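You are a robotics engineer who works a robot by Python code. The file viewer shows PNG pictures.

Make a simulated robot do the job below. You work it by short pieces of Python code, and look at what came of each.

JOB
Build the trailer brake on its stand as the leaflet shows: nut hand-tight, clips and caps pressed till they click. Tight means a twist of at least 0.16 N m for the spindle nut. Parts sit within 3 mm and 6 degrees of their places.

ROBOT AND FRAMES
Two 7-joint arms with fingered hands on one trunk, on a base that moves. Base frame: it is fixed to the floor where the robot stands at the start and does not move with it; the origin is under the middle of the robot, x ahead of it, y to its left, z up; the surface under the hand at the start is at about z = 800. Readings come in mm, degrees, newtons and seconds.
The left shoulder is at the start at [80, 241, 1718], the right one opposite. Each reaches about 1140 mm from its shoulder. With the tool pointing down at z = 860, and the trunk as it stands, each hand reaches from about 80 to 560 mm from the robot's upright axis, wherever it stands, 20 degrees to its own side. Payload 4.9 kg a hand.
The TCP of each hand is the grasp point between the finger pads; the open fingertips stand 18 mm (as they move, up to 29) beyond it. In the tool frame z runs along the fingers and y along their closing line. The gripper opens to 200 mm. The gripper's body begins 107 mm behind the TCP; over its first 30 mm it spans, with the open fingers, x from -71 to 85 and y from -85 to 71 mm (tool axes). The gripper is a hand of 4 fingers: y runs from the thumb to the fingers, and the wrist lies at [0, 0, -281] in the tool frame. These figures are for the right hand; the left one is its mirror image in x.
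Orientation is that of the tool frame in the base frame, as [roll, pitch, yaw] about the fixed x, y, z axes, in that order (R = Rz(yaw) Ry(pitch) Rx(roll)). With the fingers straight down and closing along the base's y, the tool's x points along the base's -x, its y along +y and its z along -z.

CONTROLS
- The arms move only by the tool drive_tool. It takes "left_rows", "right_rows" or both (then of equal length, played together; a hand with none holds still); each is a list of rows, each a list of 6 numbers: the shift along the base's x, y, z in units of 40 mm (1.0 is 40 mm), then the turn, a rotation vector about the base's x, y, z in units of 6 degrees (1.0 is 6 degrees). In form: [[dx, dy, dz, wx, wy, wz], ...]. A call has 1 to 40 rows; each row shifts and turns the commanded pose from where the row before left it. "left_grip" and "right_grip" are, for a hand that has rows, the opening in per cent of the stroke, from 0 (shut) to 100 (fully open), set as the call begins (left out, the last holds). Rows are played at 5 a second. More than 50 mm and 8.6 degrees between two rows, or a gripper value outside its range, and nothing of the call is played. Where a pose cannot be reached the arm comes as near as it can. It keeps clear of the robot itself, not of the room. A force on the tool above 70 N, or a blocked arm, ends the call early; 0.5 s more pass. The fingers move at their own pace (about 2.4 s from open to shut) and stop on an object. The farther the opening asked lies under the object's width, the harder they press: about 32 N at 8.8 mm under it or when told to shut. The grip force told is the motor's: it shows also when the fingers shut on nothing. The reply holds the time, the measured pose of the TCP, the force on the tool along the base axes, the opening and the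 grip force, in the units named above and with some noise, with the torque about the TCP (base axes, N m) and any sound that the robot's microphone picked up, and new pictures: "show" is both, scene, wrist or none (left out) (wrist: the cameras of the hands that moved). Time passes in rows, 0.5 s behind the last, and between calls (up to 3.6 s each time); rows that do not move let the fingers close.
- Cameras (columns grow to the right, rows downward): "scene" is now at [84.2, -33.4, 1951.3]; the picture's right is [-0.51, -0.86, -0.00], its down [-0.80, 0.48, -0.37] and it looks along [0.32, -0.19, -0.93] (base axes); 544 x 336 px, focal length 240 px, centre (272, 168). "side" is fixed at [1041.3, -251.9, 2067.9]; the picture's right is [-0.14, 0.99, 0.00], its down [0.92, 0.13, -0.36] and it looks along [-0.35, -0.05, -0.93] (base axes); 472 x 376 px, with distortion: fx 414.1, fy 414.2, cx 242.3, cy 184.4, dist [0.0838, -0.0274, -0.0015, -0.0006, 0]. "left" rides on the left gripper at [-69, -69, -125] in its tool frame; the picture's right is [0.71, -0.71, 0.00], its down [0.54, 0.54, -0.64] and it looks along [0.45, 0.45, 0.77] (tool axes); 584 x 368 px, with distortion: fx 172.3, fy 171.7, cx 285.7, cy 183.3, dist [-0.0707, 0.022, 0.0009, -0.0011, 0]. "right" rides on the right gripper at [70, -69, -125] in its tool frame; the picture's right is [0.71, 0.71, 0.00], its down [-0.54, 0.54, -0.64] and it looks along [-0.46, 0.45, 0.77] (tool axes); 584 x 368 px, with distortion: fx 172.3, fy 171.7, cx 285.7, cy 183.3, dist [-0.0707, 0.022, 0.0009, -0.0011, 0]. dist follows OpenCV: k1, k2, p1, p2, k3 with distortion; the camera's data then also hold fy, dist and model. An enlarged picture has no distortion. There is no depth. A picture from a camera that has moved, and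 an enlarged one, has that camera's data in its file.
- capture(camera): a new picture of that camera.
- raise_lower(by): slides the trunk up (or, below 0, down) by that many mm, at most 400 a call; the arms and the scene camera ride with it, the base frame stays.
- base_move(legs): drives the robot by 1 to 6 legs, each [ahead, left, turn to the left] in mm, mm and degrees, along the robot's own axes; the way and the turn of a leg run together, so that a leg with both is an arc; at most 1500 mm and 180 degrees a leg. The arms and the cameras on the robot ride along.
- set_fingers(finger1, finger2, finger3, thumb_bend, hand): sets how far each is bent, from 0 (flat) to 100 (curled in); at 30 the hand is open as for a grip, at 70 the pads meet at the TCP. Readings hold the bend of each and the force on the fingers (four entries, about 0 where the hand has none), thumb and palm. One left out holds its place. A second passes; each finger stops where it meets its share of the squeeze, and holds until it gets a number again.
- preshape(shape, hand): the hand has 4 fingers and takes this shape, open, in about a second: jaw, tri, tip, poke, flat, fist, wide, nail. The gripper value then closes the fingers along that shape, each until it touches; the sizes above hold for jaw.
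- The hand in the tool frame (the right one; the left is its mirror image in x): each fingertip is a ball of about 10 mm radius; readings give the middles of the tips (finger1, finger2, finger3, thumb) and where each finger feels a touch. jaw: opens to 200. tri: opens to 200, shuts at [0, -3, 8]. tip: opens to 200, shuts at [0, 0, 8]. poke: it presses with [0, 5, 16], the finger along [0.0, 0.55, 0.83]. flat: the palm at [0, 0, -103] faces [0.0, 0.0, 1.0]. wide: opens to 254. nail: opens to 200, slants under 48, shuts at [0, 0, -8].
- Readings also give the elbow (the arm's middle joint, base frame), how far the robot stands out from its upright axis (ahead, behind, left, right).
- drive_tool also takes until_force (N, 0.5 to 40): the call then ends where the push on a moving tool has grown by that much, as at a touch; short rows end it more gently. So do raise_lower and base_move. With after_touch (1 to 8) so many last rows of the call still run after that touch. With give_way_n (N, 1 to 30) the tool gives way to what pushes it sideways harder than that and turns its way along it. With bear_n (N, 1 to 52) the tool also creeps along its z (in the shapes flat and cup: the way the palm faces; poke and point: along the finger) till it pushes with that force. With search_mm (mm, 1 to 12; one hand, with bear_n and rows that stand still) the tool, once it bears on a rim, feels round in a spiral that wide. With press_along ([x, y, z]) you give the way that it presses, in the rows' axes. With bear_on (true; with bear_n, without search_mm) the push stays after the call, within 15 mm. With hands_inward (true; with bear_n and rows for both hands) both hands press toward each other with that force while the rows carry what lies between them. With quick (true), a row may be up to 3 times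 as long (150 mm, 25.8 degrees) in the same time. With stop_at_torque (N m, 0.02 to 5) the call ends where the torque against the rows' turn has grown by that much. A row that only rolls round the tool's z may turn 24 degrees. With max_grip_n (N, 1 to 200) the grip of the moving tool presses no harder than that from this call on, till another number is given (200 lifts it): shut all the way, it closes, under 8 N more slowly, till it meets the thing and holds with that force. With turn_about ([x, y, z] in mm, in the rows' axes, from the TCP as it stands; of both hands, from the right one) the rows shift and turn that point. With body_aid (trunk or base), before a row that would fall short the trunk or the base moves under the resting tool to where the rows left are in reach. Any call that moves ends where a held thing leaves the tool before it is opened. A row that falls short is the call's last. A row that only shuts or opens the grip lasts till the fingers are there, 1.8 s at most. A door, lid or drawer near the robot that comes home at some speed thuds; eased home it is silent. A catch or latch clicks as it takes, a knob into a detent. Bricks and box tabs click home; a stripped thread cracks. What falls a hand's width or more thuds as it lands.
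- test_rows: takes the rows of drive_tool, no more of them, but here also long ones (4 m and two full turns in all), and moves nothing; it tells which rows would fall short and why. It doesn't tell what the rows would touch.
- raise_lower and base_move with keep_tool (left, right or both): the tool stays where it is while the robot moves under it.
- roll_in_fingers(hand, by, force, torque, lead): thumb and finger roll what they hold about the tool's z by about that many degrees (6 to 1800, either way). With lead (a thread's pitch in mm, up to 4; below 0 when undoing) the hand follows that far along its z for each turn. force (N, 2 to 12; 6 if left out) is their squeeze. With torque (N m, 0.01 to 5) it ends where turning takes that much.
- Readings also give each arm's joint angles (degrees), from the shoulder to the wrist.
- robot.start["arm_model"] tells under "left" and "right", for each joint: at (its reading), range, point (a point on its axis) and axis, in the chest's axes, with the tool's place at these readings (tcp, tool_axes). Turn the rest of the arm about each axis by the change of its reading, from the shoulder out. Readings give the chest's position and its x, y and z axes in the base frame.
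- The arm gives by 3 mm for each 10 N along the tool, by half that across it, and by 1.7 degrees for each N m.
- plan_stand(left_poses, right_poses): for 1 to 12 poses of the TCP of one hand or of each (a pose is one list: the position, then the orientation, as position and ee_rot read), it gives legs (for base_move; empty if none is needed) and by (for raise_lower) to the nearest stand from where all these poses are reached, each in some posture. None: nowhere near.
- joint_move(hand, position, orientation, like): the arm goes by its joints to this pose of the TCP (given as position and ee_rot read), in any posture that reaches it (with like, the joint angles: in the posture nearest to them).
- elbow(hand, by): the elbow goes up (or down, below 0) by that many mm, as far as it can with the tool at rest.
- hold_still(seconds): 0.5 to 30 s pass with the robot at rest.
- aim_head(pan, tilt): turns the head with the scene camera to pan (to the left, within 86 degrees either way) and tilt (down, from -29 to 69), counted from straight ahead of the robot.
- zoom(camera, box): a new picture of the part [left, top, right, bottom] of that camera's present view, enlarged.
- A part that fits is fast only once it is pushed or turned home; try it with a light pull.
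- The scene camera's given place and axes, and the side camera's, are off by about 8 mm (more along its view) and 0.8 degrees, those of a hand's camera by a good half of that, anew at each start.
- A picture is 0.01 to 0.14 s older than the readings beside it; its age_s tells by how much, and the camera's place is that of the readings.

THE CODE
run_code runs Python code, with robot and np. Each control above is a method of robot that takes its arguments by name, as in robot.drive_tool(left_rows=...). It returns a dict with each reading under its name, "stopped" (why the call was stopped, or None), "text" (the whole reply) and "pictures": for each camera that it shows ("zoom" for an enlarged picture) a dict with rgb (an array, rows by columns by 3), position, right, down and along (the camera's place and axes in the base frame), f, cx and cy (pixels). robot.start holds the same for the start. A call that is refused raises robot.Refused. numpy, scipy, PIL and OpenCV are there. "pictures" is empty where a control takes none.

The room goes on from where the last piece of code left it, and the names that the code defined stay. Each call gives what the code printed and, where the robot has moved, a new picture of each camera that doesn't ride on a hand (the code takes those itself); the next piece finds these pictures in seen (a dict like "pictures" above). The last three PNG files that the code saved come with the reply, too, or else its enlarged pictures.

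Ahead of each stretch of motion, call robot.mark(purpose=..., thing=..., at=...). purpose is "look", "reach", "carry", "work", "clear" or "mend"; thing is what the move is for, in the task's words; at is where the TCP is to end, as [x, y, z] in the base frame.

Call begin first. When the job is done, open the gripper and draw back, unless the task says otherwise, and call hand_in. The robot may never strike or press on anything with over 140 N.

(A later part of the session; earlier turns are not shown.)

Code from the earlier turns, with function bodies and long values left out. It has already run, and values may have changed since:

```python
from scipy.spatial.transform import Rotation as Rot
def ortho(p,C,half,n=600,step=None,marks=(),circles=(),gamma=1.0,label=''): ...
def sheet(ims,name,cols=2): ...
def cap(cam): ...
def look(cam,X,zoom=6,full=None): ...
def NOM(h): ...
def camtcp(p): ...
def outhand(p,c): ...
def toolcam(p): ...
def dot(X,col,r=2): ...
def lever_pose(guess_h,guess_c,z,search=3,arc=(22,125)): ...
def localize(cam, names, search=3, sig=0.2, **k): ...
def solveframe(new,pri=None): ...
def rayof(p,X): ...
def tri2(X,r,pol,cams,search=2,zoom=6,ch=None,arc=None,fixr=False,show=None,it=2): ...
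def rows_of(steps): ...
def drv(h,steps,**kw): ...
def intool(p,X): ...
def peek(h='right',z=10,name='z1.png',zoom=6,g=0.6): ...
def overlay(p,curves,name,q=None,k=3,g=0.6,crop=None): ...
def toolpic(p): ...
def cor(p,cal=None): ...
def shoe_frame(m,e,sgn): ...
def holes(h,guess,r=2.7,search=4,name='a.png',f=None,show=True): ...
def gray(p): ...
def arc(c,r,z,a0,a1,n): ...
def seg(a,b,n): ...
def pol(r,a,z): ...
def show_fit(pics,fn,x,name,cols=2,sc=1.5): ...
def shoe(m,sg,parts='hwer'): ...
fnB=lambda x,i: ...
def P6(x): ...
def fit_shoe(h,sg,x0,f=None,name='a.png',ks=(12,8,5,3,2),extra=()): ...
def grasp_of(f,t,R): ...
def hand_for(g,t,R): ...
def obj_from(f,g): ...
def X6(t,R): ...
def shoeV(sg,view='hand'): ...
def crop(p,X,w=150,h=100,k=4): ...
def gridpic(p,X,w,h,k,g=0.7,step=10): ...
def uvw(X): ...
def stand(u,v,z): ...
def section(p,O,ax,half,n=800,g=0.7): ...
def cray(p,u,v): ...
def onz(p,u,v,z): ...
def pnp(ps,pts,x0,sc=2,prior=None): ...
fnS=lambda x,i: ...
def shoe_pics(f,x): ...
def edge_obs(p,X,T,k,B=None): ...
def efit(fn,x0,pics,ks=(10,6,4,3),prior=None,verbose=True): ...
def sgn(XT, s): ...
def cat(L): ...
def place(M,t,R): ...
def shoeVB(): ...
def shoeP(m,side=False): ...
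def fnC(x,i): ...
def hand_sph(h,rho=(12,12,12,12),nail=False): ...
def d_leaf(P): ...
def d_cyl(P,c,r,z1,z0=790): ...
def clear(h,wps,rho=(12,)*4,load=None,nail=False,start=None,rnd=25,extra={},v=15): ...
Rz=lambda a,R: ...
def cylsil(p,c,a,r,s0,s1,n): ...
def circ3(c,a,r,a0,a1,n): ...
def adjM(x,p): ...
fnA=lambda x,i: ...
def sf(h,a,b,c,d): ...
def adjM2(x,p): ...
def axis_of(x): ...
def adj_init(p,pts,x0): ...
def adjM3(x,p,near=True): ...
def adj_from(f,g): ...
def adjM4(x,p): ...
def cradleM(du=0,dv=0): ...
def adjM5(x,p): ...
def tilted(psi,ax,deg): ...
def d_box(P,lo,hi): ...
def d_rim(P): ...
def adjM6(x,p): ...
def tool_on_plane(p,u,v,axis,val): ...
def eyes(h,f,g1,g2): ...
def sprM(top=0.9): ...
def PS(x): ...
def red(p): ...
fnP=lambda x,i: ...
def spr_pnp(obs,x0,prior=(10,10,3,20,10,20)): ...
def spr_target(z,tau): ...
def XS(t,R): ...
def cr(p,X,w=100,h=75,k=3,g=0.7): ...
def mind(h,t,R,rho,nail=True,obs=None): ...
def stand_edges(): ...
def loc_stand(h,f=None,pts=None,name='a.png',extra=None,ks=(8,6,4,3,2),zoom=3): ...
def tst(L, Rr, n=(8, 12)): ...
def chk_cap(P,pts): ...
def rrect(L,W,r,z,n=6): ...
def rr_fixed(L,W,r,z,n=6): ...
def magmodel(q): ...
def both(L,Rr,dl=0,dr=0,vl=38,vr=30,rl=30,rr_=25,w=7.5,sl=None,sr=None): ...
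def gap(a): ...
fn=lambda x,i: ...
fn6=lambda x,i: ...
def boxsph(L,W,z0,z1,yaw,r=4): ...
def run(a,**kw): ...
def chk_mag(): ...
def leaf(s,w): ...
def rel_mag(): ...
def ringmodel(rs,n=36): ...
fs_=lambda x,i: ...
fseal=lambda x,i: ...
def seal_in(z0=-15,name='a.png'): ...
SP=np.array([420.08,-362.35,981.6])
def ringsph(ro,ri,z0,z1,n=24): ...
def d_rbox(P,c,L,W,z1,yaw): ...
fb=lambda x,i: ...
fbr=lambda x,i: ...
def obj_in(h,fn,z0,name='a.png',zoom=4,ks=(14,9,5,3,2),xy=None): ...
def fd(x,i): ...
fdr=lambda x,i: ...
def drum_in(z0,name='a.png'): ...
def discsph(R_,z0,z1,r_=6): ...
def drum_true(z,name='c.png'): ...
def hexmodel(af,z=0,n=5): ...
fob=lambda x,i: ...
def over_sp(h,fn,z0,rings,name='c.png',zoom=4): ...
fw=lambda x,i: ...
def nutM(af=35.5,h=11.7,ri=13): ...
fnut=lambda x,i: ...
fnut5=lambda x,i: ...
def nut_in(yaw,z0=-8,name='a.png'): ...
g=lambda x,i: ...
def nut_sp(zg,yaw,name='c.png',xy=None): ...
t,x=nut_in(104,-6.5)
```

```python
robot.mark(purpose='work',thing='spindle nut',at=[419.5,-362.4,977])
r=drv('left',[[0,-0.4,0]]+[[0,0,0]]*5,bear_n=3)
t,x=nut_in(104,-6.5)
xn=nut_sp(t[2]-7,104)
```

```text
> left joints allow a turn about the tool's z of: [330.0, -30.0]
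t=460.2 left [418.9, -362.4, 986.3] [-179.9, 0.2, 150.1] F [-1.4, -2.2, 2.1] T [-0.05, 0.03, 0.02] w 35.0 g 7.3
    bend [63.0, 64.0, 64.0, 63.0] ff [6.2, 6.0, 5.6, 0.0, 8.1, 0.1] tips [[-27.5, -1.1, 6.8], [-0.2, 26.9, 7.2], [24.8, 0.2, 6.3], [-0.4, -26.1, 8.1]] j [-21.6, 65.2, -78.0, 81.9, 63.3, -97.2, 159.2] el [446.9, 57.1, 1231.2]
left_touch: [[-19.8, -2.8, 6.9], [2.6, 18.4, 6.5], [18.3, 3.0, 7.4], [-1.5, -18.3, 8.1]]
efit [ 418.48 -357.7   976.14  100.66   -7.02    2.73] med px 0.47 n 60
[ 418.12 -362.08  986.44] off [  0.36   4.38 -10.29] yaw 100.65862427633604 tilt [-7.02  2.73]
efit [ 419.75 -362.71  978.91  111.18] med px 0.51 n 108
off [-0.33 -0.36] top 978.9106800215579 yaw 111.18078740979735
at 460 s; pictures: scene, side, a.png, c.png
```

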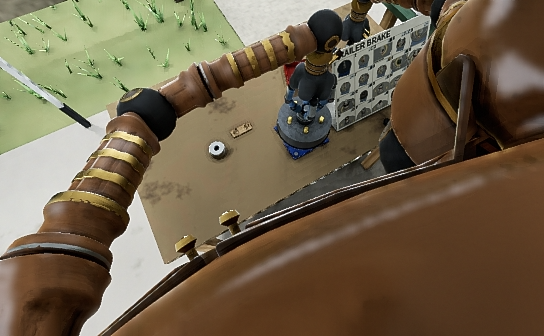

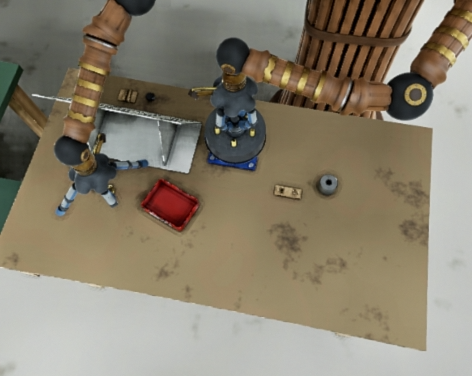

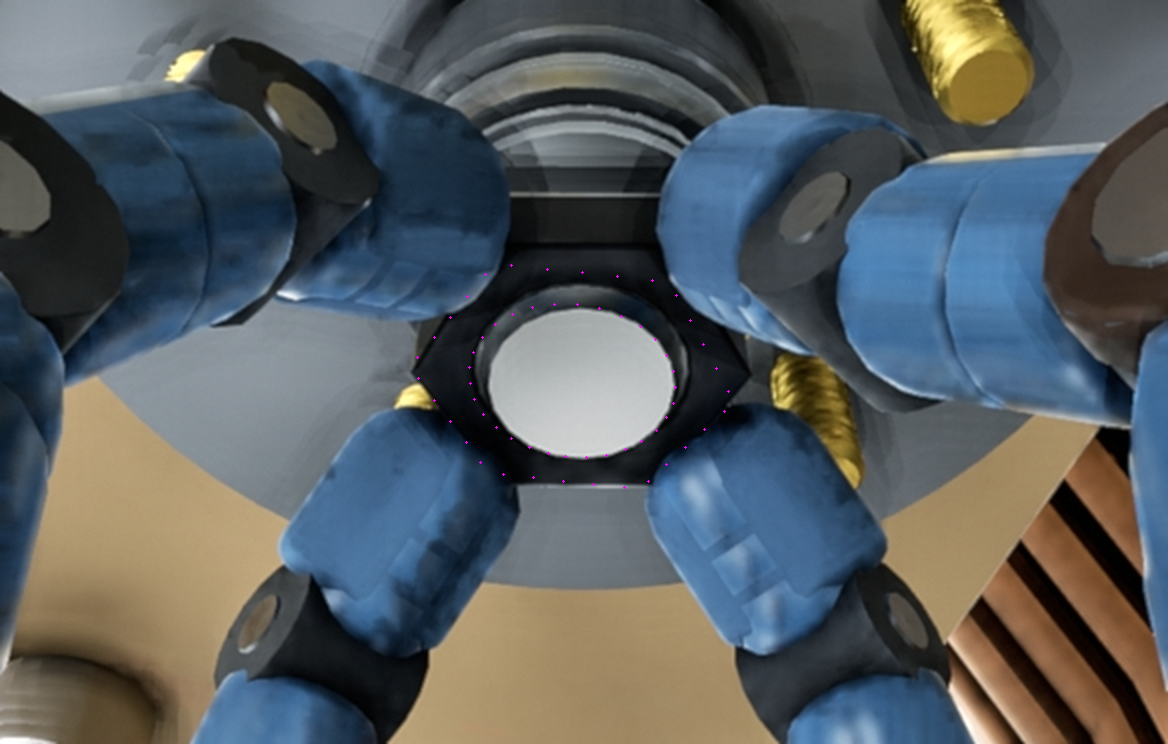

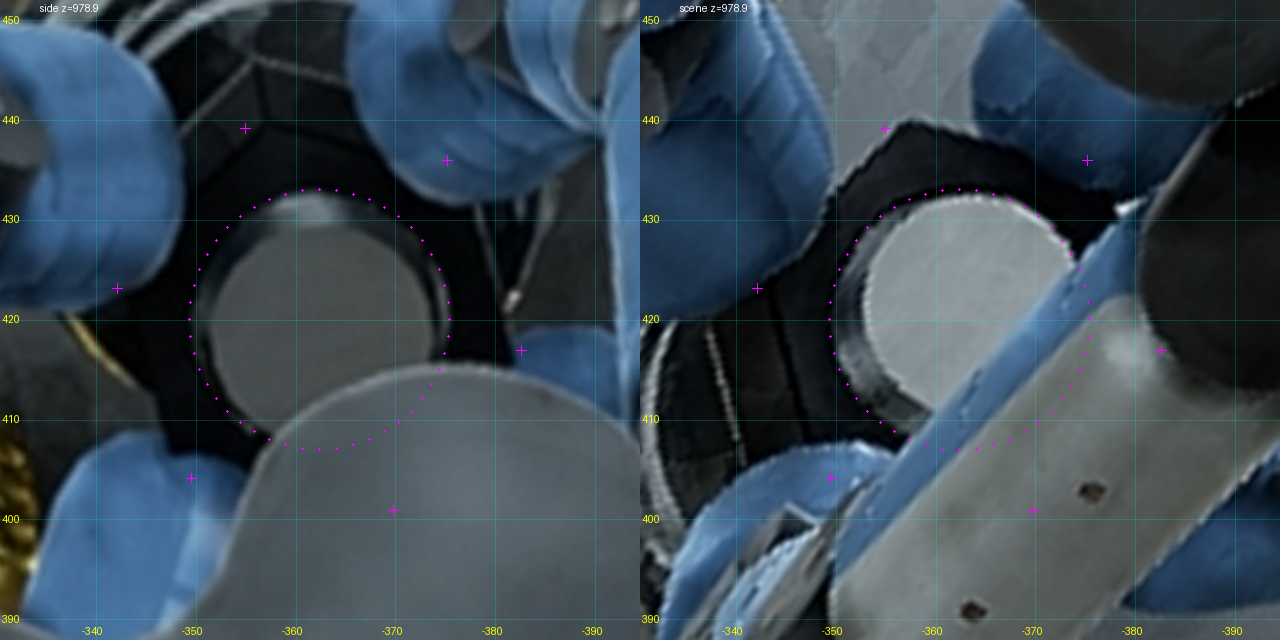

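```python
st=[[-0.2,-0.3,0,0,0,-6],[0,0,0,0,0,-12],[0,0,0,0,0,-18]]+[[0,0,0,0,0,-23]]*11+[[0,0,0,0,0,-16],[0,0,0,0,0,-7]]
print(sum(s[5] for s in st))
print(robot.test_rows(left_rows=rows_of(st))['text'])
r=drv('left',st,bear_n=2.5,stop_at_torque=0.15)
print(r['text'])
psi=r['left_ee_rot'][2] if 'left_ee_rot' in r else None
print([k for k in r.keys()])
```

```text
-312
every row is in reach
left fingertips at the last pose, as now bent (base frame): [[446.0, -356.0, 978.0], [411.0, -338.0, 978.0], [396.0, -371.0, 978.0], [428.0, -388.0, 977.0]]
  > left joints allow a turn about the tool's z of: [20.0, -340.0]
t=465.3 left [419.3, -363.3, 983.8] [180.0, 0.0, -162.3] F [1.6, -2.5, 1.3] T [-0.02, -0.08, 0.03] w 34.7 g 6.8
    bend [63.0, 64.0, 64.0, 63.0] ff [7.1, 5.3, 5.9, 0.0, 8.0, 0.1] tips [[-27.0, -0.6, 7.8], [-0.5, 27.0, 7.1], [25.3, -0.1, 7.6], [-0.4, -26.1, 8.1]] j [-20.8, 77.0, -93.0, 81.6, 77.4, -85.2, -148.9] el [471.3, 50.3, 1310.9]
left_touch: [[-19.7, -3.0, 7.8], [0.5, 19.0, 7.0], [18.0, 1.8, 8.1], [-1.9, -19.3, 7.7]]
time: 465.3
left_position: [419.3, -363.3, 983.8]
left_ee_rot: [180.0, 0.0, -162.3]
left_ft_force: [1.6, -2.5, 1.3]
left_ft_torque: [-0.02, -0.08, 0.03]
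left_grip_width: 34.7
left_gripper_force: 6.8
left_shape: jaw
left_bend: [63.0, 64.0, 64.0, 63.0]
left_finger forces: [7.1, 5.3, 5.9, 0.0, 8.0, 0.1]
left_fingertips: [[-27.0, -0.6, 7.8], [-0.5, 27.0, 7.1], [25.3, -0.1, 7.6], [-0.4, -26.1, 8.1]]
left_touch: [[-19.7, -3.0, 7.8], [0.5, 19.0, 7.0], [18.0, 1.8, 8.1], [-1.9, -19.3, 7.7]]
left_joint angles: [-20.8, 77.0, -93.0, 81.6, 77.4, -85.2, -148.9]
left_elbow: [471.3, 50.3, 1310.9]
right_position: [645.4, -746.0, 826.0]
right_ee_rot: [-179.8, 0.1, 132.7]
right_ft_force: [0.2, 0.1, -0.9]
right_ft_torque: [0.0, 0.0, -0.04]
right_grip_width: 48.4
right_gripper_force: 0.2
right_shape: nail
right_bend: [0.0, 66.0, 0.0, 55.0]
right_finger forces: [0.1, 0.0, 0.0, 0.0, 0.0, 0.1]
right_fingertips: [[143.4, 0.2, -10.1], [0.0, 33.4, -8.0], [-146.2, 0.0, -13.6], [0.0, -34.0, -8.0]]
right_joint angles: [65.0, 77.9, -117.0, 50.8, 97.3, -61.3, -55.8]
right_elbow: [295.2, -617.4, 1298.3]
left joints allow a turn about the tool's z of: [20.0, -340.0]
trunk travel left (down, up): [-430.0, 410.0]
robot x, y, heading: [-6.7, -1.0, 0.3]
stands out: [760.0, 300.0, 339.0, 870.0]
chest position: [3.7, -3.0, 1413.3]
chest axes: [[1.0, 0.0, -0.0022], [0.0, 1.0, 0.0022], [0.0022, -0.0022, 1.0]]
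head pan, tilt: [-30.8, 68.3]
['stopped', 'text', 'time', 'left_position', 'left_ee_rot', 'left_ft_force', 'left_ft_torque', 'left_grip_width', 'left_gripper_force', 'left_shape', 'left_bend', 'left_finger forces', 'left_fingertips', 'left_touch', 'left_joint angles', 'left_elbow', 'right_position', 'right_ee_rot', 'right_ft_force', 'right_ft_torque', 'right_grip_width', 'right_gripper_force', 'right_shape', 'right_bend', 'right_finger forces', 'right_fingertips', 'right_joint angles', 'right_elbow', "left joints allow a turn about the tool's z of", 'trunk travel left (down, up)', 'robot x, y, heading', 'stands out', 'chest position', 'chest axes', 'head pan, tilt', 'pictures']
at 465 s; pictures: scene, side
```

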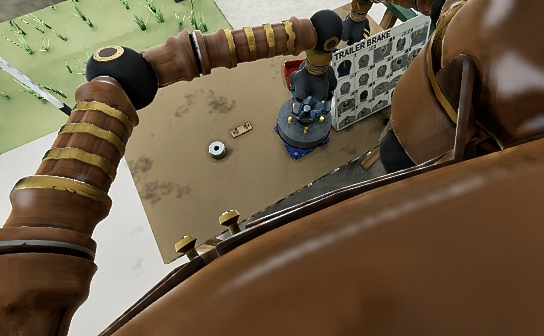

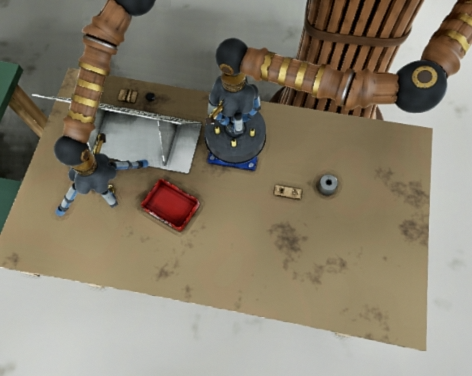

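```python
t,x=nut_in(105-312+240,-6.8)
xn=nut_sp(977,105-312+240)
```

```text
efit [ 419.73 -363.72  977.91   30.41   -0.16   -2.7 ] med px 0.50 n 63
[ 420.25 -364.21  984.73] off [-0.51  0.5  -6.81] yaw 30.409591294170095 tilt [-0.16 -2.7 ]
efit [ 420.32 -362.38  977.95   37.73] med px 0.61 n 107
off [ 0.24 -0.03] top 977.9481938967957 yaw 37.73196327914153
at 465 s; pictures: a.png, c.png
```

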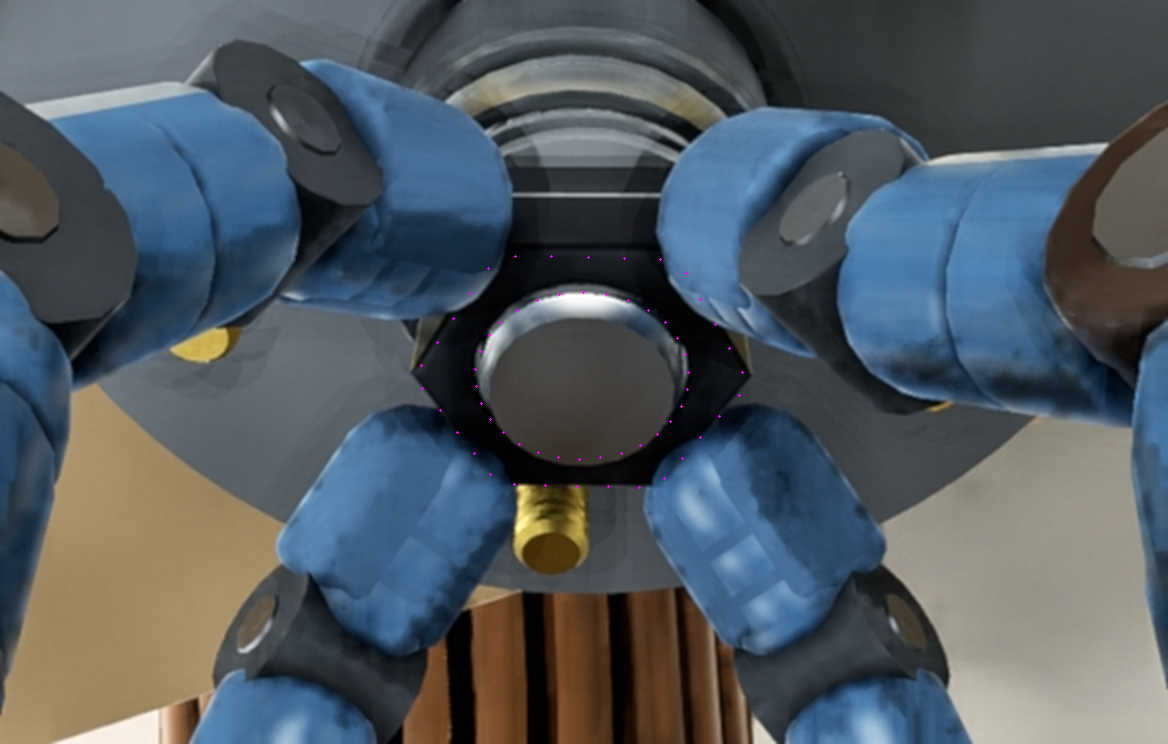

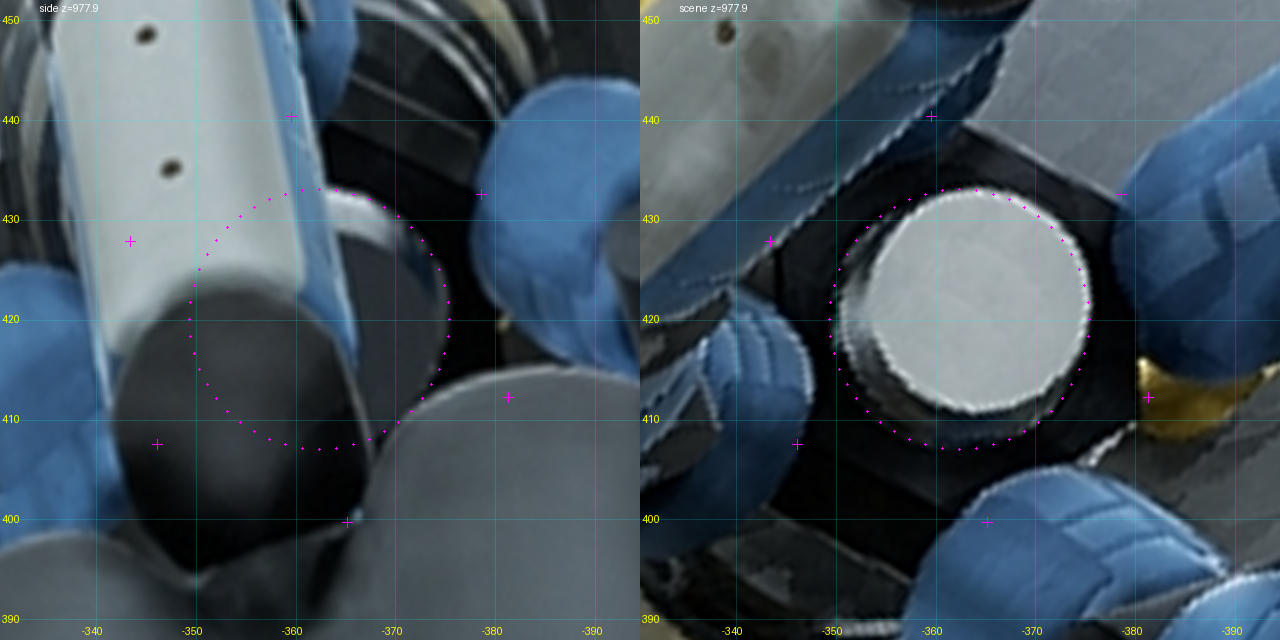

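```python
def turnrows(total,vmax=23.5):
    s=np.sign(total); T=abs(total); up=[8,16]; n=int(np.ceil((T-2*sum(up))/vmax)); mid=(T-2*sum(up))/n
    return [[0,0,0,0,0,s*a] for a in up+[mid]*n+up[::-1]]
def stroke(back=330,fwd=330,vmax=23.5,tq=0.10,sh=(0,0,0.5),g=7):
    r=drv('left',[[sh[0],sh[1],sh[2],0,0,0]]+turnrows(back),left_grip=24,max_grip_n=200)
    if r['stopped']: return r
    r=drv('left',[[0,0,0]]*2+turnrows(-fwd,vmax),left_grip=0,max_grip_n=g,bear_n=2.5,stop_at_torque=tq)
    return r
print(robot.test_rows(left_rows=rows_of(turnrows(330)))['text'])
r=drv('left',[[0.2,-0.3,0.5,0,0,0]]+turnrows(330),left_grip=24,max_grip_n=200)
t,x=nut_in(33,-6.8)
```

```text
every row is in reach
left fingertips at the last pose, as now bent (base frame): [[446.0, -370.0, 977.0], [426.0, -337.0, 978.0], [395.0, -358.0, 977.0], [414.0, -389.0, 977.0]]
  > left joints allow a turn about the tool's z of: [350.0, -10.0]
t=470.1 left [418.7, -363.4, 984.5] [179.8, 0.3, 168.3] F [0.1, -0.1, -0.1] T [-0.02, 0.0, -0.02] w 47.1 g 0.1
    bend [61.0, 61.0, 60.0, 61.0] ff [0.1, 0.1, 0.0, 0.0, 0.1, 0.1] tips [[-32.9, -0.4, 8.2], [0.2, 33.8, 7.6], [33.9, -0.1, 7.5], [-0.4, -33.0, 7.6]] j [-31.4, 48.5, -49.7, 81.9, 37.8, -112.6, 164.4] el [362.3, 28.8, 1137.8]
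efit [ 419.29 -364.53  978.07   32.33   -1.83   -0.67] med px 0.28 n 64
[ 418.12 -363.65  983.41] off [ 1.17 -0.88 -5.34] yaw 32.331900120069676 tilt [-1.83 -0.67]
at 470 s; pictures: scene, side, a.png
```

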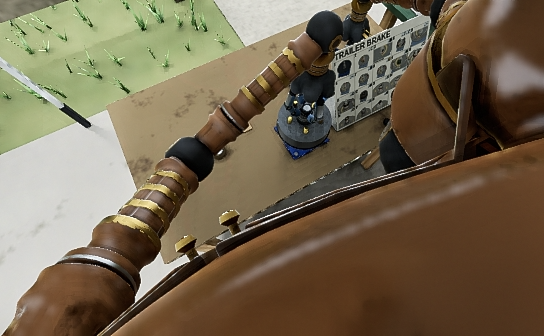

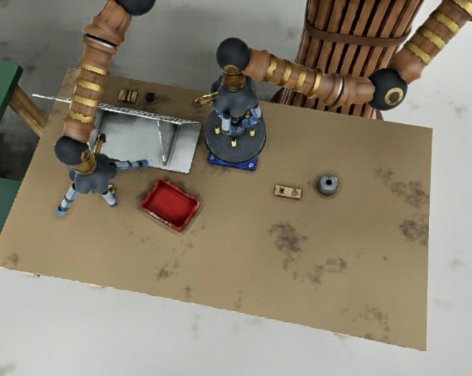

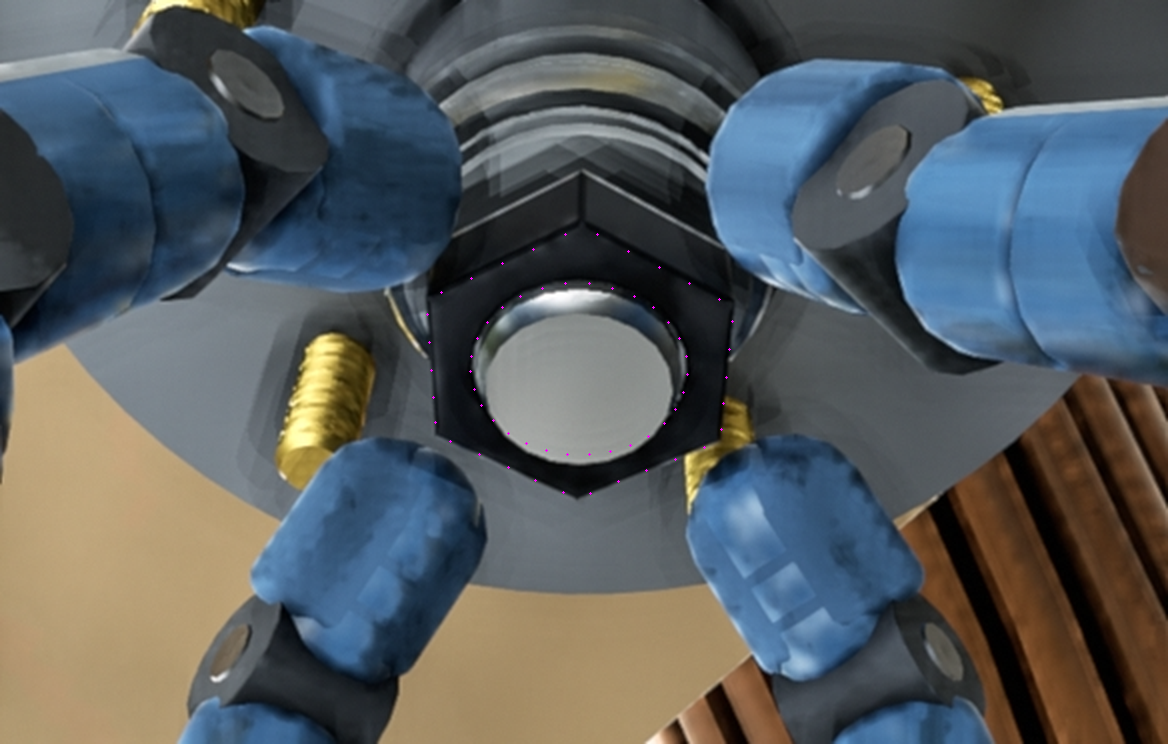

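```python
r=drv('left',[[0.5,0,0],[0,0,0]]+turnrows(-330),left_grip=0,max_grip_n=7,bear_n=2.5,stop_at_torque=0.12)
t,x=nut_in(3,-6.3)
xn=nut_sp(976.3,3)
```

```text
> left joints allow a turn about the tool's z of: [20.0, -340.0]
t=476.6 left [420.0, -363.3, 981.5] [-180.0, 0.1, -162.2] F [0.4, -3.4, 2.5] T [-0.08, -0.04, 0.02] w 31.1 g 7.3
    bend [63.0, 64.0, 63.0, 64.0] ff [6.8, 5.7, 6.9, 0.0, 10.2, 0.0] tips [[-26.2, -0.3, 8.2], [-0.1, 27.0, 7.5], [26.3, -0.3, 8.4], [-0.4, -26.5, 9.0]] j [-20.9, 71.7, -86.9, 81.4, 71.2, -90.2, -150.5] el [463.3, 52.7, 1277.1]
left_touch: [[-19.1, 1.1, 8.1], [-0.9, 19.2, 6.5], [18.7, -2.1, 8.2], [2.1, -19.3, 8.6]]
efit [ 419.24 -363.12  975.65   -1.35   -1.68   -2.18] med px 0.36 n 56
[ 420.31 -364.05  981.63] off [-1.07  0.93 -5.98] yaw -1.3540237887759237 tilt [-1.68 -2.18]
efit [ 420.27 -362.3   978.4    -3.44] med px 0.61 n 106
off [0.19 0.05] top 978.4034480715053 yaw -3.4424176064924397
at 477 s; pictures: scene, side, a.png, c.png
```

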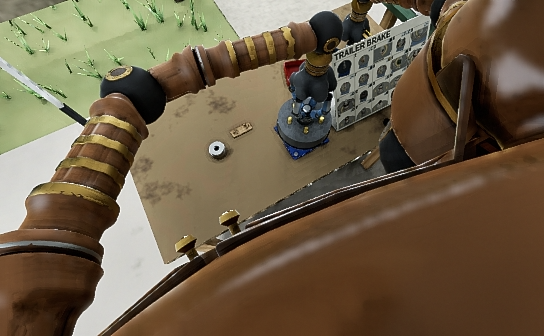

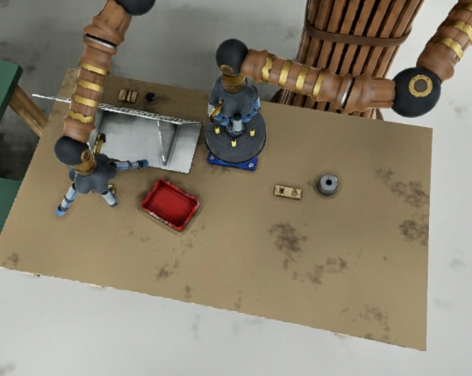

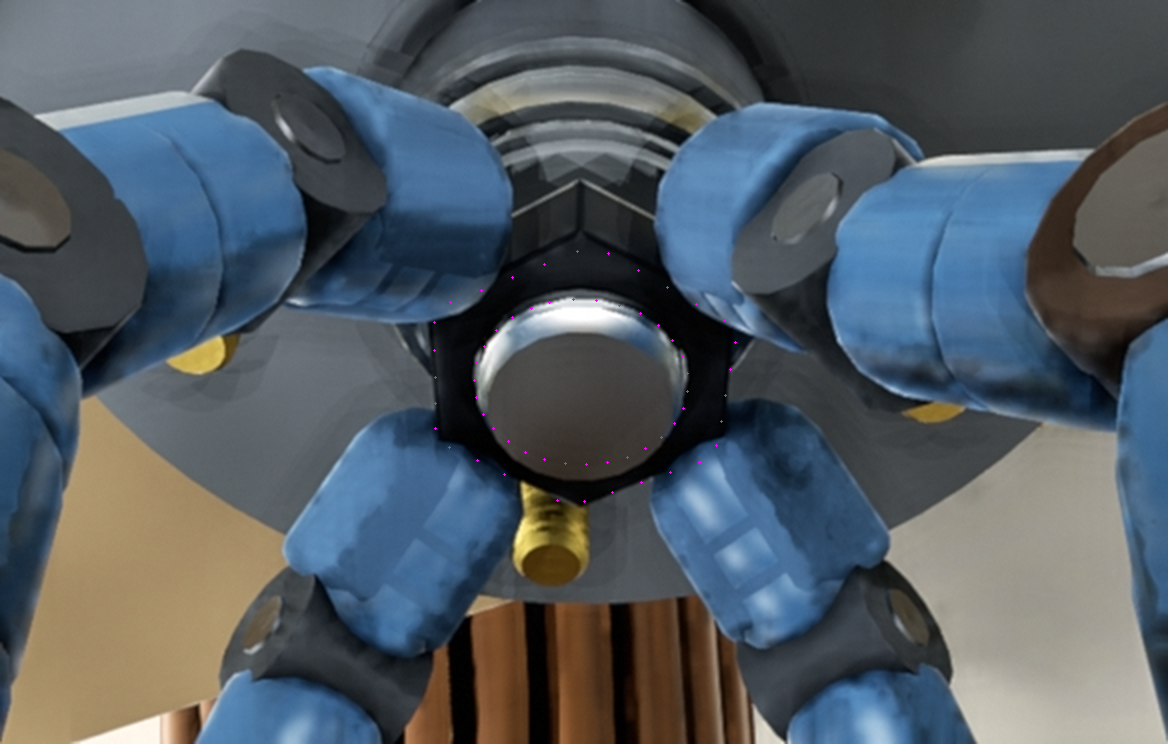

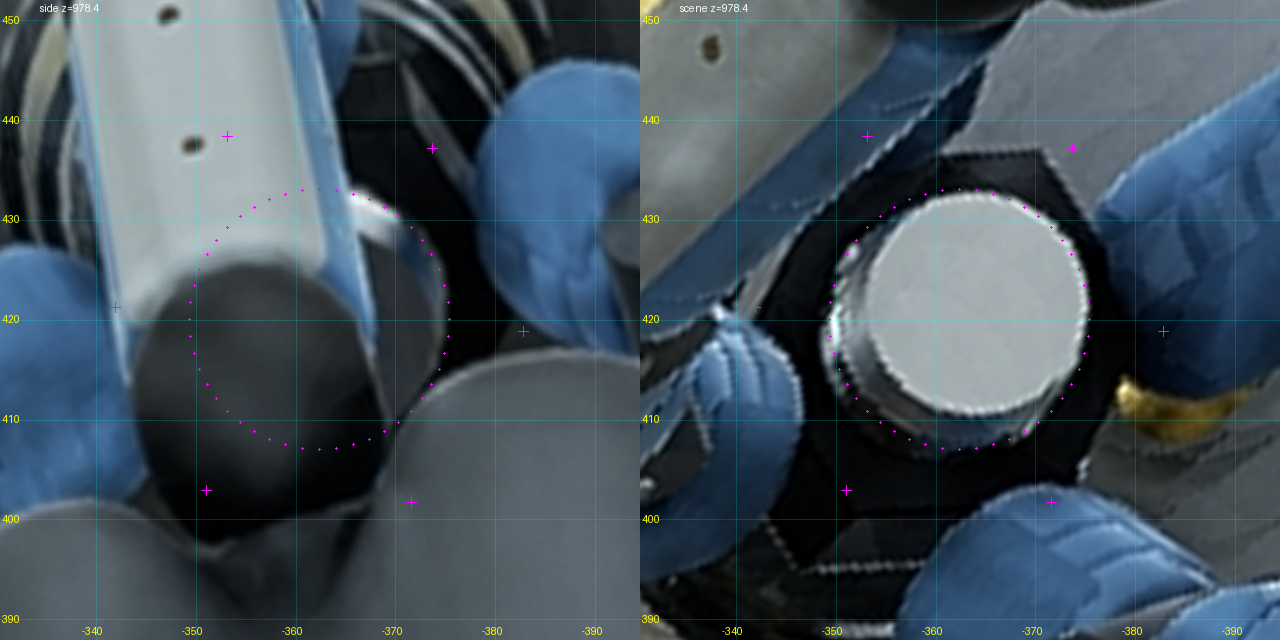

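```python
def nut_h(z0,yaw,name='a.png',zoom=5):
    fl=cap('left'); t,R=camtcp(fl); p=look('left',[SP[0],SP[1],z0],zoom,fl); o=cor(p)['position']
    top=lambda x,i:place(cat([arc([0,0],11.4,0,0,350,36)]),np.array([x[0],x[1],SP[2]]),Rot.identity())
    xs=efit(top,SP[:2],[p],ks=(14,8,4,2),prior=[3,3])
    az=np.arctan2(o[1]-xs[1],o[0]-xs[0])
    def M(x,i):
        L=[]; Rr=x[2]/np.sqrt(3)
        for k in range(6):
            n=np.radians(x[1]+60*k); V=[[Rr*np.cos(n+s*np.pi/6),Rr*np.sin(n+s*np.pi/6)] for s in(-1,1)]
            c=np.cos(np.radians(yaw+60*k)-az)
            if c>0.6: L.append(seg(V[0]+[-x[3]],V[1]+[-x[3]],7)); L.append(seg(V[0]+[0],V[1]+[0],7))
            else: L.append(seg(V[0]+[0],V[1]+[0],7))
        return place(cat(L),np.array([xs[0],xs[1],x[0]]),Rot.identity())
    x=efit(M,[z0,yaw,35.8,11.7],[p],ks=(8,5,3,2),prior=[2,4,0.3,0.3]); show_fit([p],M,x,name,cols=1,sc=2)
    print('tcp',t,'axis-tcp',xs-t[:2],'nut top',x[0],'yaw',x[1]); return t,xs,x
t,xs,x=nut_h(975,3)
```

```text
efit [ 420.6  -363.84] med px 0.34 n 38
efit [976.12   2.94  35.95  11.57] med px 0.23 n 56
tcp [ 420.31 -364.05  981.63] axis-tcp [0.29 0.21] nut top 976.1239245101003 yaw 2.9394360461372044
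at 477 s; pictures: a.png
```

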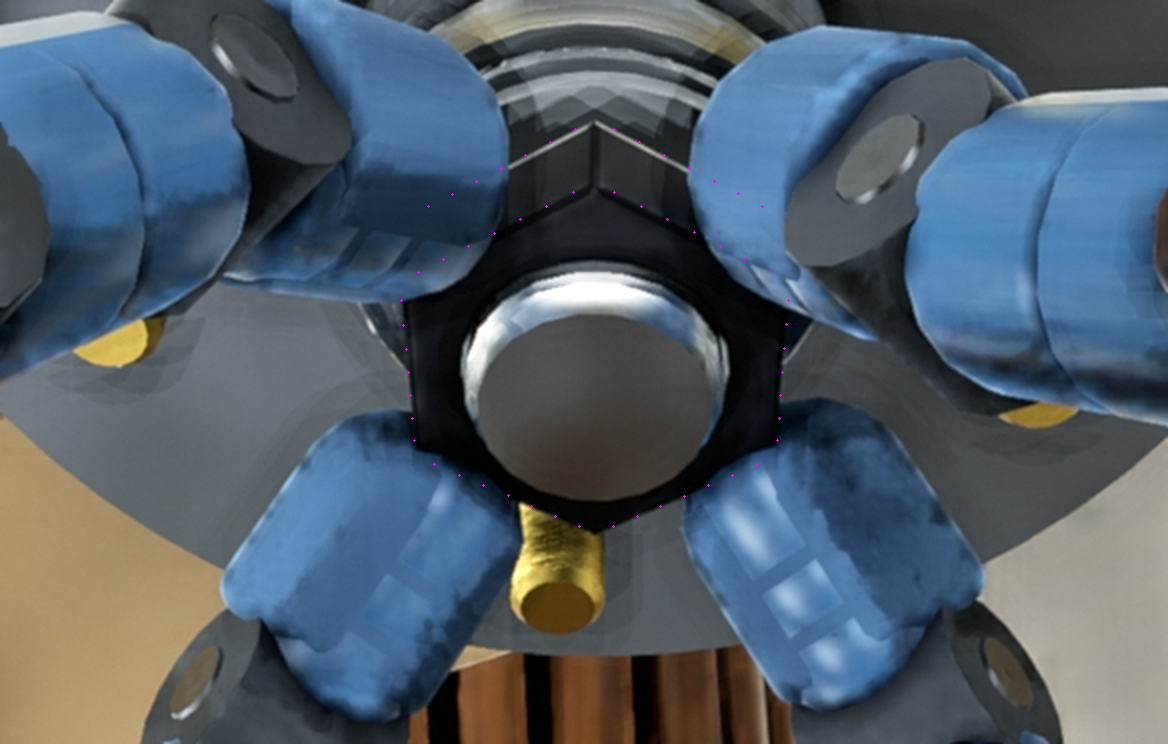

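```python
r=stroke(sh=(0,-0.5,1.0),tq=0.12)
t,xs,x=nut_h(974.3,3-330+360)
if not r['stopped']:
    r=stroke(sh=(0,-0.3,0.8),tq=0.12)
    t,xs,x=nut_h(x[0]-1.8,x[1]-330+300)
```

```text
> left joints allow a turn about the tool's z of: [350.0, -10.0]
t=480.6 left [420.8, -362.9, 982.8] [-180.0, -0.1, 168.3] F [0.0, 0.3, 0.3] T [0.0, -0.01, 0.01] w 48.4 g 0.0
    bend [60.0, 60.0, 60.0, 60.0] ff [0.1, 0.0, 0.0, 0.0, 0.0, 0.1] tips [[-34.3, -0.2, 8.2], [0.4, 34.5, 7.5], [33.5, -0.2, 8.4], [1.1, -34.4, 7.3]] j [-36.3, 44.9, -40.0, 81.4, 30.1, -115.2, 159.2] el [337.1, 23.3, 1118.8]
  > left joints allow a turn about the tool's z of: [20.0, -340.0]
t=487.6 left [419.1, -362.8, 980.9] [179.6, 0.3, -162.1] F [-0.2, -0.4, 0.2] T [-0.02, 0.05, 0.02] w 32.9 g 7.6
    bend [63.0, 64.0, 63.0, 63.0] ff [7.8, 8.0, 8.7, 0.0, 5.9, 0.0] tips [[-26.3, 0.4, 7.8], [-0.5, 26.4, 8.4], [25.5, -0.5, 9.6], [-0.2, -26.4, 8.8]] j [-21.3, 69.4, -84.2, 80.9, 68.6, -92.5, -151.3] el [456.4, 48.3, 1263.1]
left_touch: [[-19.9, -2.3, 7.3], [1.9, 18.7, 7.5], [19.5, 1.7, 9.2], [-2.0, -18.6, 7.6]]
efit [ 418.5  -362.73] med px 0.59 n 38
efit [973.47  35.37  36.5   10.78] med px 0.21 n 51
tcp [ 419.32 -362.71  980.45] axis-tcp [-0.82 -0.02] nut top 973.4666326036082 yaw 35.372511511327716
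  > left joints allow a turn about the tool's z of: [350.0, -10.0]
t=492.5 left [418.8, -362.6, 980.6] [-180.0, -0.1, 168.0] F [0.6, -0.2, -0.1] T [-0.03, 0.03, 0.02] w 48.4 g 0.1
    bend [60.0, 60.0, 60.0, 60.0] ff [0.0, 0.0, 0.0, 0.0, 0.0, 0.1] tips [[-34.1, 0.1, 7.9], [-0.1, 33.7, 8.1], [34.2, 0.6, 9.0], [0.0, -32.8, 7.6]] j [-36.9, 44.3, -38.9, 81.4, 29.2, -115.4, 158.4] el [333.3, 19.9, 1114.9]
  > left joints allow a turn about the tool's z of: [20.0, -340.0]
t=499.5 left [420.7, -363.6, 976.5] [180.0, 0.4, -162.3] F [0.8, -2.7, 1.9] T [-0.09, -0.02, 0.05] w 34.9 g 7.4
    bend [63.0, 64.0, 64.0, 63.0] ff [7.6, 5.4, 7.3, 0.0, 8.0, 0.0] tips [[-26.6, -1.5, 8.4], [-0.2, 26.4, 6.7], [25.0, 0.3, 8.0], [0.6, -27.5, 8.1]] j [-21.1, 69.0, -84.2, 81.4, 67.9, -92.3, -151.3] el [456.4, 50.3, 1259.7]
left_touch: [[-19.5, 1.5, 8.5], [-2.6, 19.4, 7.6], [17.5, -2.1, 7.2], [2.0, -20.3, 8.4]]
efit [ 417.87 -363.73] med px 0.61 n 37
efit [971.74   5.52  36.34  11.77] med px 0.44 n 55
tcp [ 417.84 -363.64  977.73] axis-tcp [ 0.03 -0.08] nut top 971.7411966350719 yaw 5.518476506365579
at 500 s; pictures: scene, side, a.png
```

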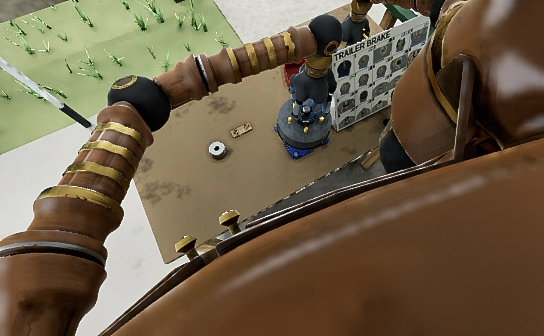

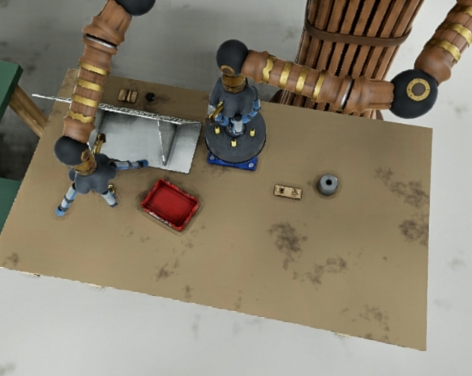

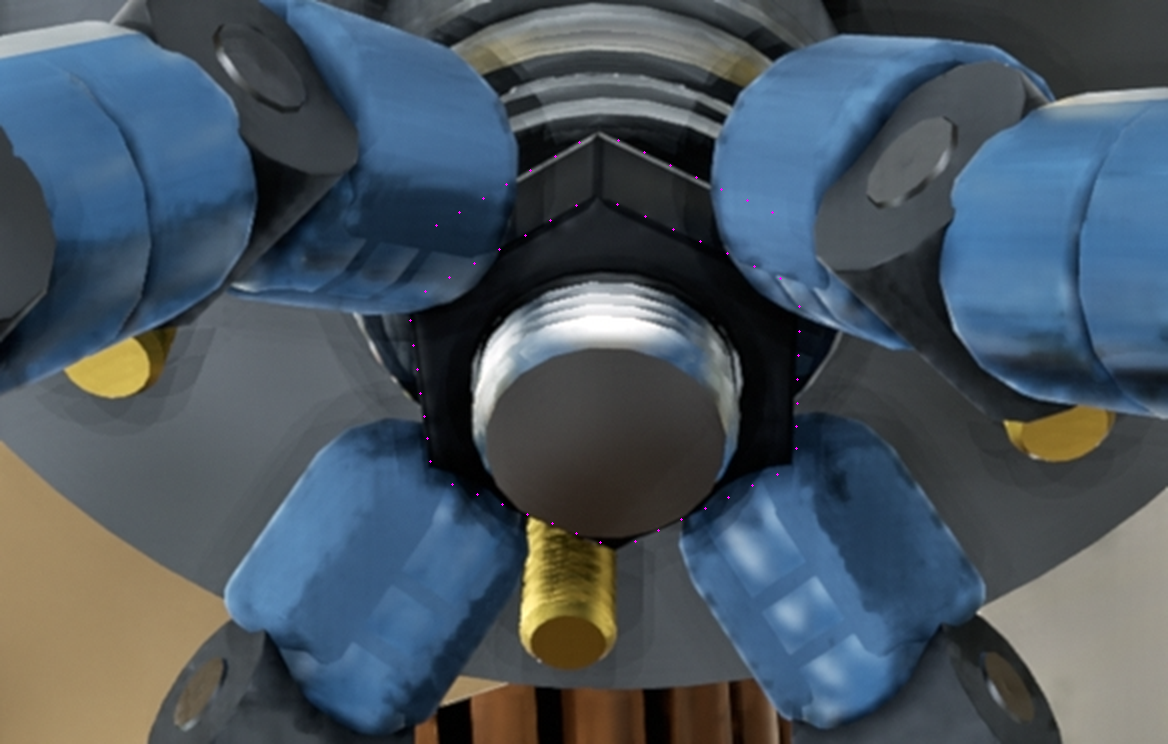

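```python
r=drv('left',[[0,-0.3,1.0,0,0,0]]+turnrows(330),left_grip=24,max_grip_n=200)
rows=[[0,0,0]]*2+[[0,0,0,0,0,-a] for a in [8,16,20,20,18,16]+[14]*16+[8]]
print(sum(s[5] for s in rows[2:]))
r=drv('left',rows,left_grip=0,max_grip_n=7.5,bear_n=2.5,stop_at_torque=0.12)
psi=r['left_ee_rot'][2]; dps=(168-psi)%360; print('turned',dps)
t,xs,x=nut_h(970.5,(x[1]-dps)%60)
```

```text
> left joints allow a turn about the tool's z of: [350.0, -10.0]
t=503.5 left [420.9, -363.7, 976.8] [180.0, 0.0, 168.0] F [0.5, 0.0, -0.3] T [0.0, 0.02, -0.03] w 48.1 g 0.2
    bend [61.0, 60.0, 60.0, 60.0] ff [0.0, 0.1, 0.0, 0.0, 0.0, 0.0] tips [[-34.2, 0.3, 8.1], [0.1, 32.2, 7.7], [33.7, -0.1, 7.8], [-0.4, -33.4, 7.7]] j [-37.5, 43.9, -38.0, 81.1, 28.2, -115.3, 157.8] el [328.2, 16.4, 1115.3]
-330
STOPPED: stopped in row 13 (left hand): the torque grew by the amount asked; the commanded pose is now the measured one
  > left joints allow a turn about the tool's z of: [210.0, -160.0]
  > stopped in row 13 (left hand): the torque grew by the amount asked; the commanded pose is now the measured one
t=508.4 left [421.4, -363.0, 976.9] [180.0, -0.1, 23.5] F [2.7, 0.0, -0.4] T [-0.04, 0.01, 0.11] w 33.3 g 7.6
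    bend [63.0, 64.0, 64.0, 63.0] ff [7.9, 7.7, 6.6, 0.0, 6.6, 0.0] tips [[-28.1, 0.3, 7.7], [-1.6, 26.1, 7.4], [26.2, 0.1, 8.0], [-0.1, -24.8, 7.6]] j [-26.0, 54.0, -62.2, 81.3, 47.9, -106.3, 25.1] el [399.7, 45.6, 1167.8]
left_touch: [[-21.1, -2.4, 8.3], [-0.2, 19.0, 8.0], [18.5, 2.3, 7.8], [-0.6, -18.0, 7.8]]
turned 144.5
efit [ 419.98 -363.17] med px 0.68 n 37
efit [971.73  42.9   36.29  11.84] med px 0.59 n 49
tcp [ 419.88 -362.93  976.31] axis-tcp [ 0.1  -0.24] nut top 971.7314017271327 yaw 42.89625366876542
at 508 s; pictures: scene, side, a.png
```

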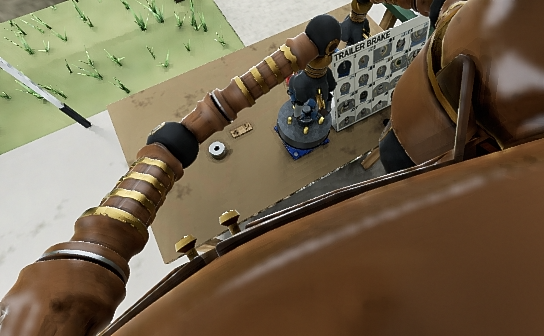

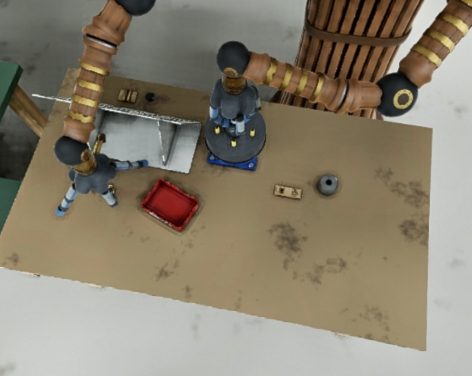

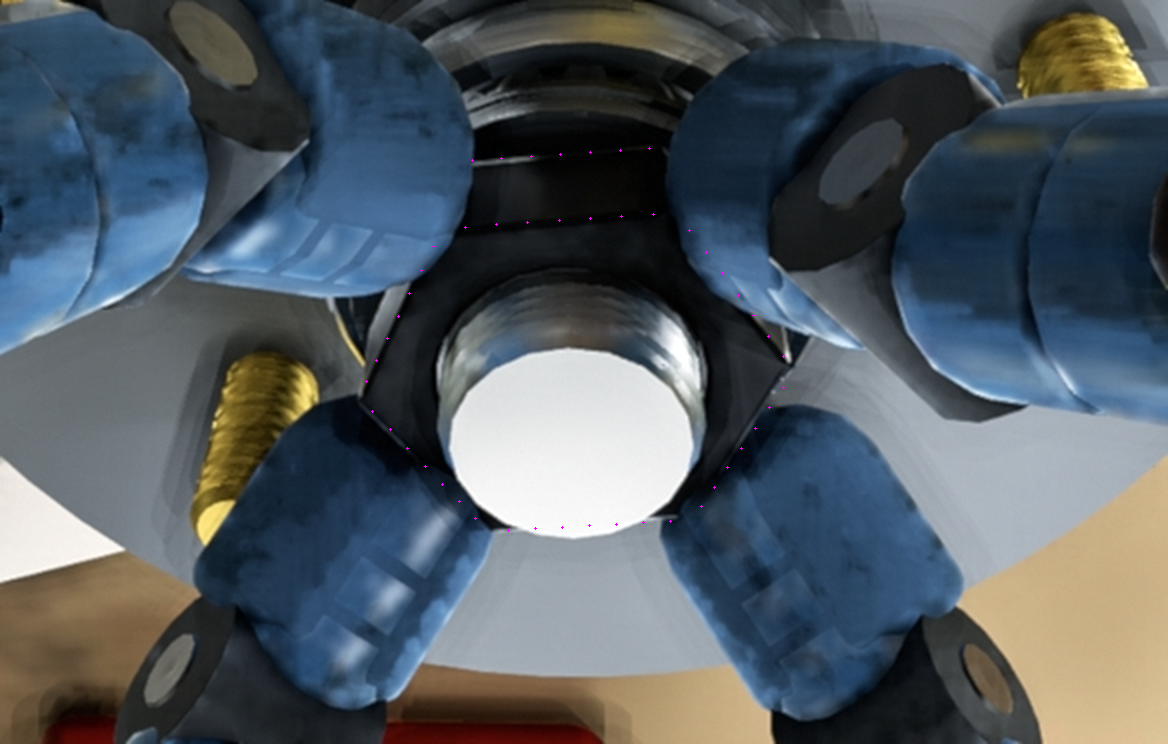

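```python
r=drv('left',[[0,0,0]]+[[0,0,0,0,0,-2.5]]*24,max_grip_n=12,stop_at_torque=0.16)
print(r['left_ft_torque'],[l for l in r['text'].split('\n') if 'sound' in l or 'hear' in l])
psi2=r['left_ee_rot'][2]; print('turned',psi-psi2)
t,xs,x2=nut_h(971.4,x[1]-(psi-psi2)*0.6)
```

```text
STOPPED: stopped in row 5 (left hand): the torque grew by the amount asked; the commanded pose is now the measured one
  > left joints allow a turn about the tool's z of: [200.0, -160.0]
  > stopped in row 5 (left hand): the torque grew by the amount asked; the commanded pose is now the measured one
t=509.7 left [421.2, -363.5, 976.4] [-180.0, -0.2, 19.2] F [0.9, 1.7, 0.1] T [0.0, -0.02, 0.3] w 34.7 g 11.6
    bend [63.0, 64.0, 64.0, 63.0] ff [12.0, 10.7, 12.8, 0.1, 10.5, 0.1] tips [[-27.7, 0.7, 7.0], [0.5, 24.3, 8.1], [25.9, -2.1, 7.6], [-0.3, -24.9, 7.4]] j [-26.1, 54.4, -62.7, 80.9, 48.5, -106.1, 21.1] el [398.9, 42.9, 1167.5]
left_touch: [[-20.7, -1.5, 6.6], [0.3, 18.2, 8.6], [20.2, 0.9, 7.9], [-1.3, -18.9, 7.4]]
[0.0, -0.02, 0.3] []
turned 4.300000000000001
efit [ 420.93 -362.32] med px 0.57 n 35
efit [972.64  44.3   35.81  13.23] med px 0.42 n 47
tcp [ 420.86 -362.72  975.42] axis-tcp [0.07 0.4 ] nut top 972.6445840484868 yaw 44.30478781880208
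at 510 s; pictures: scene, side, a.png
```

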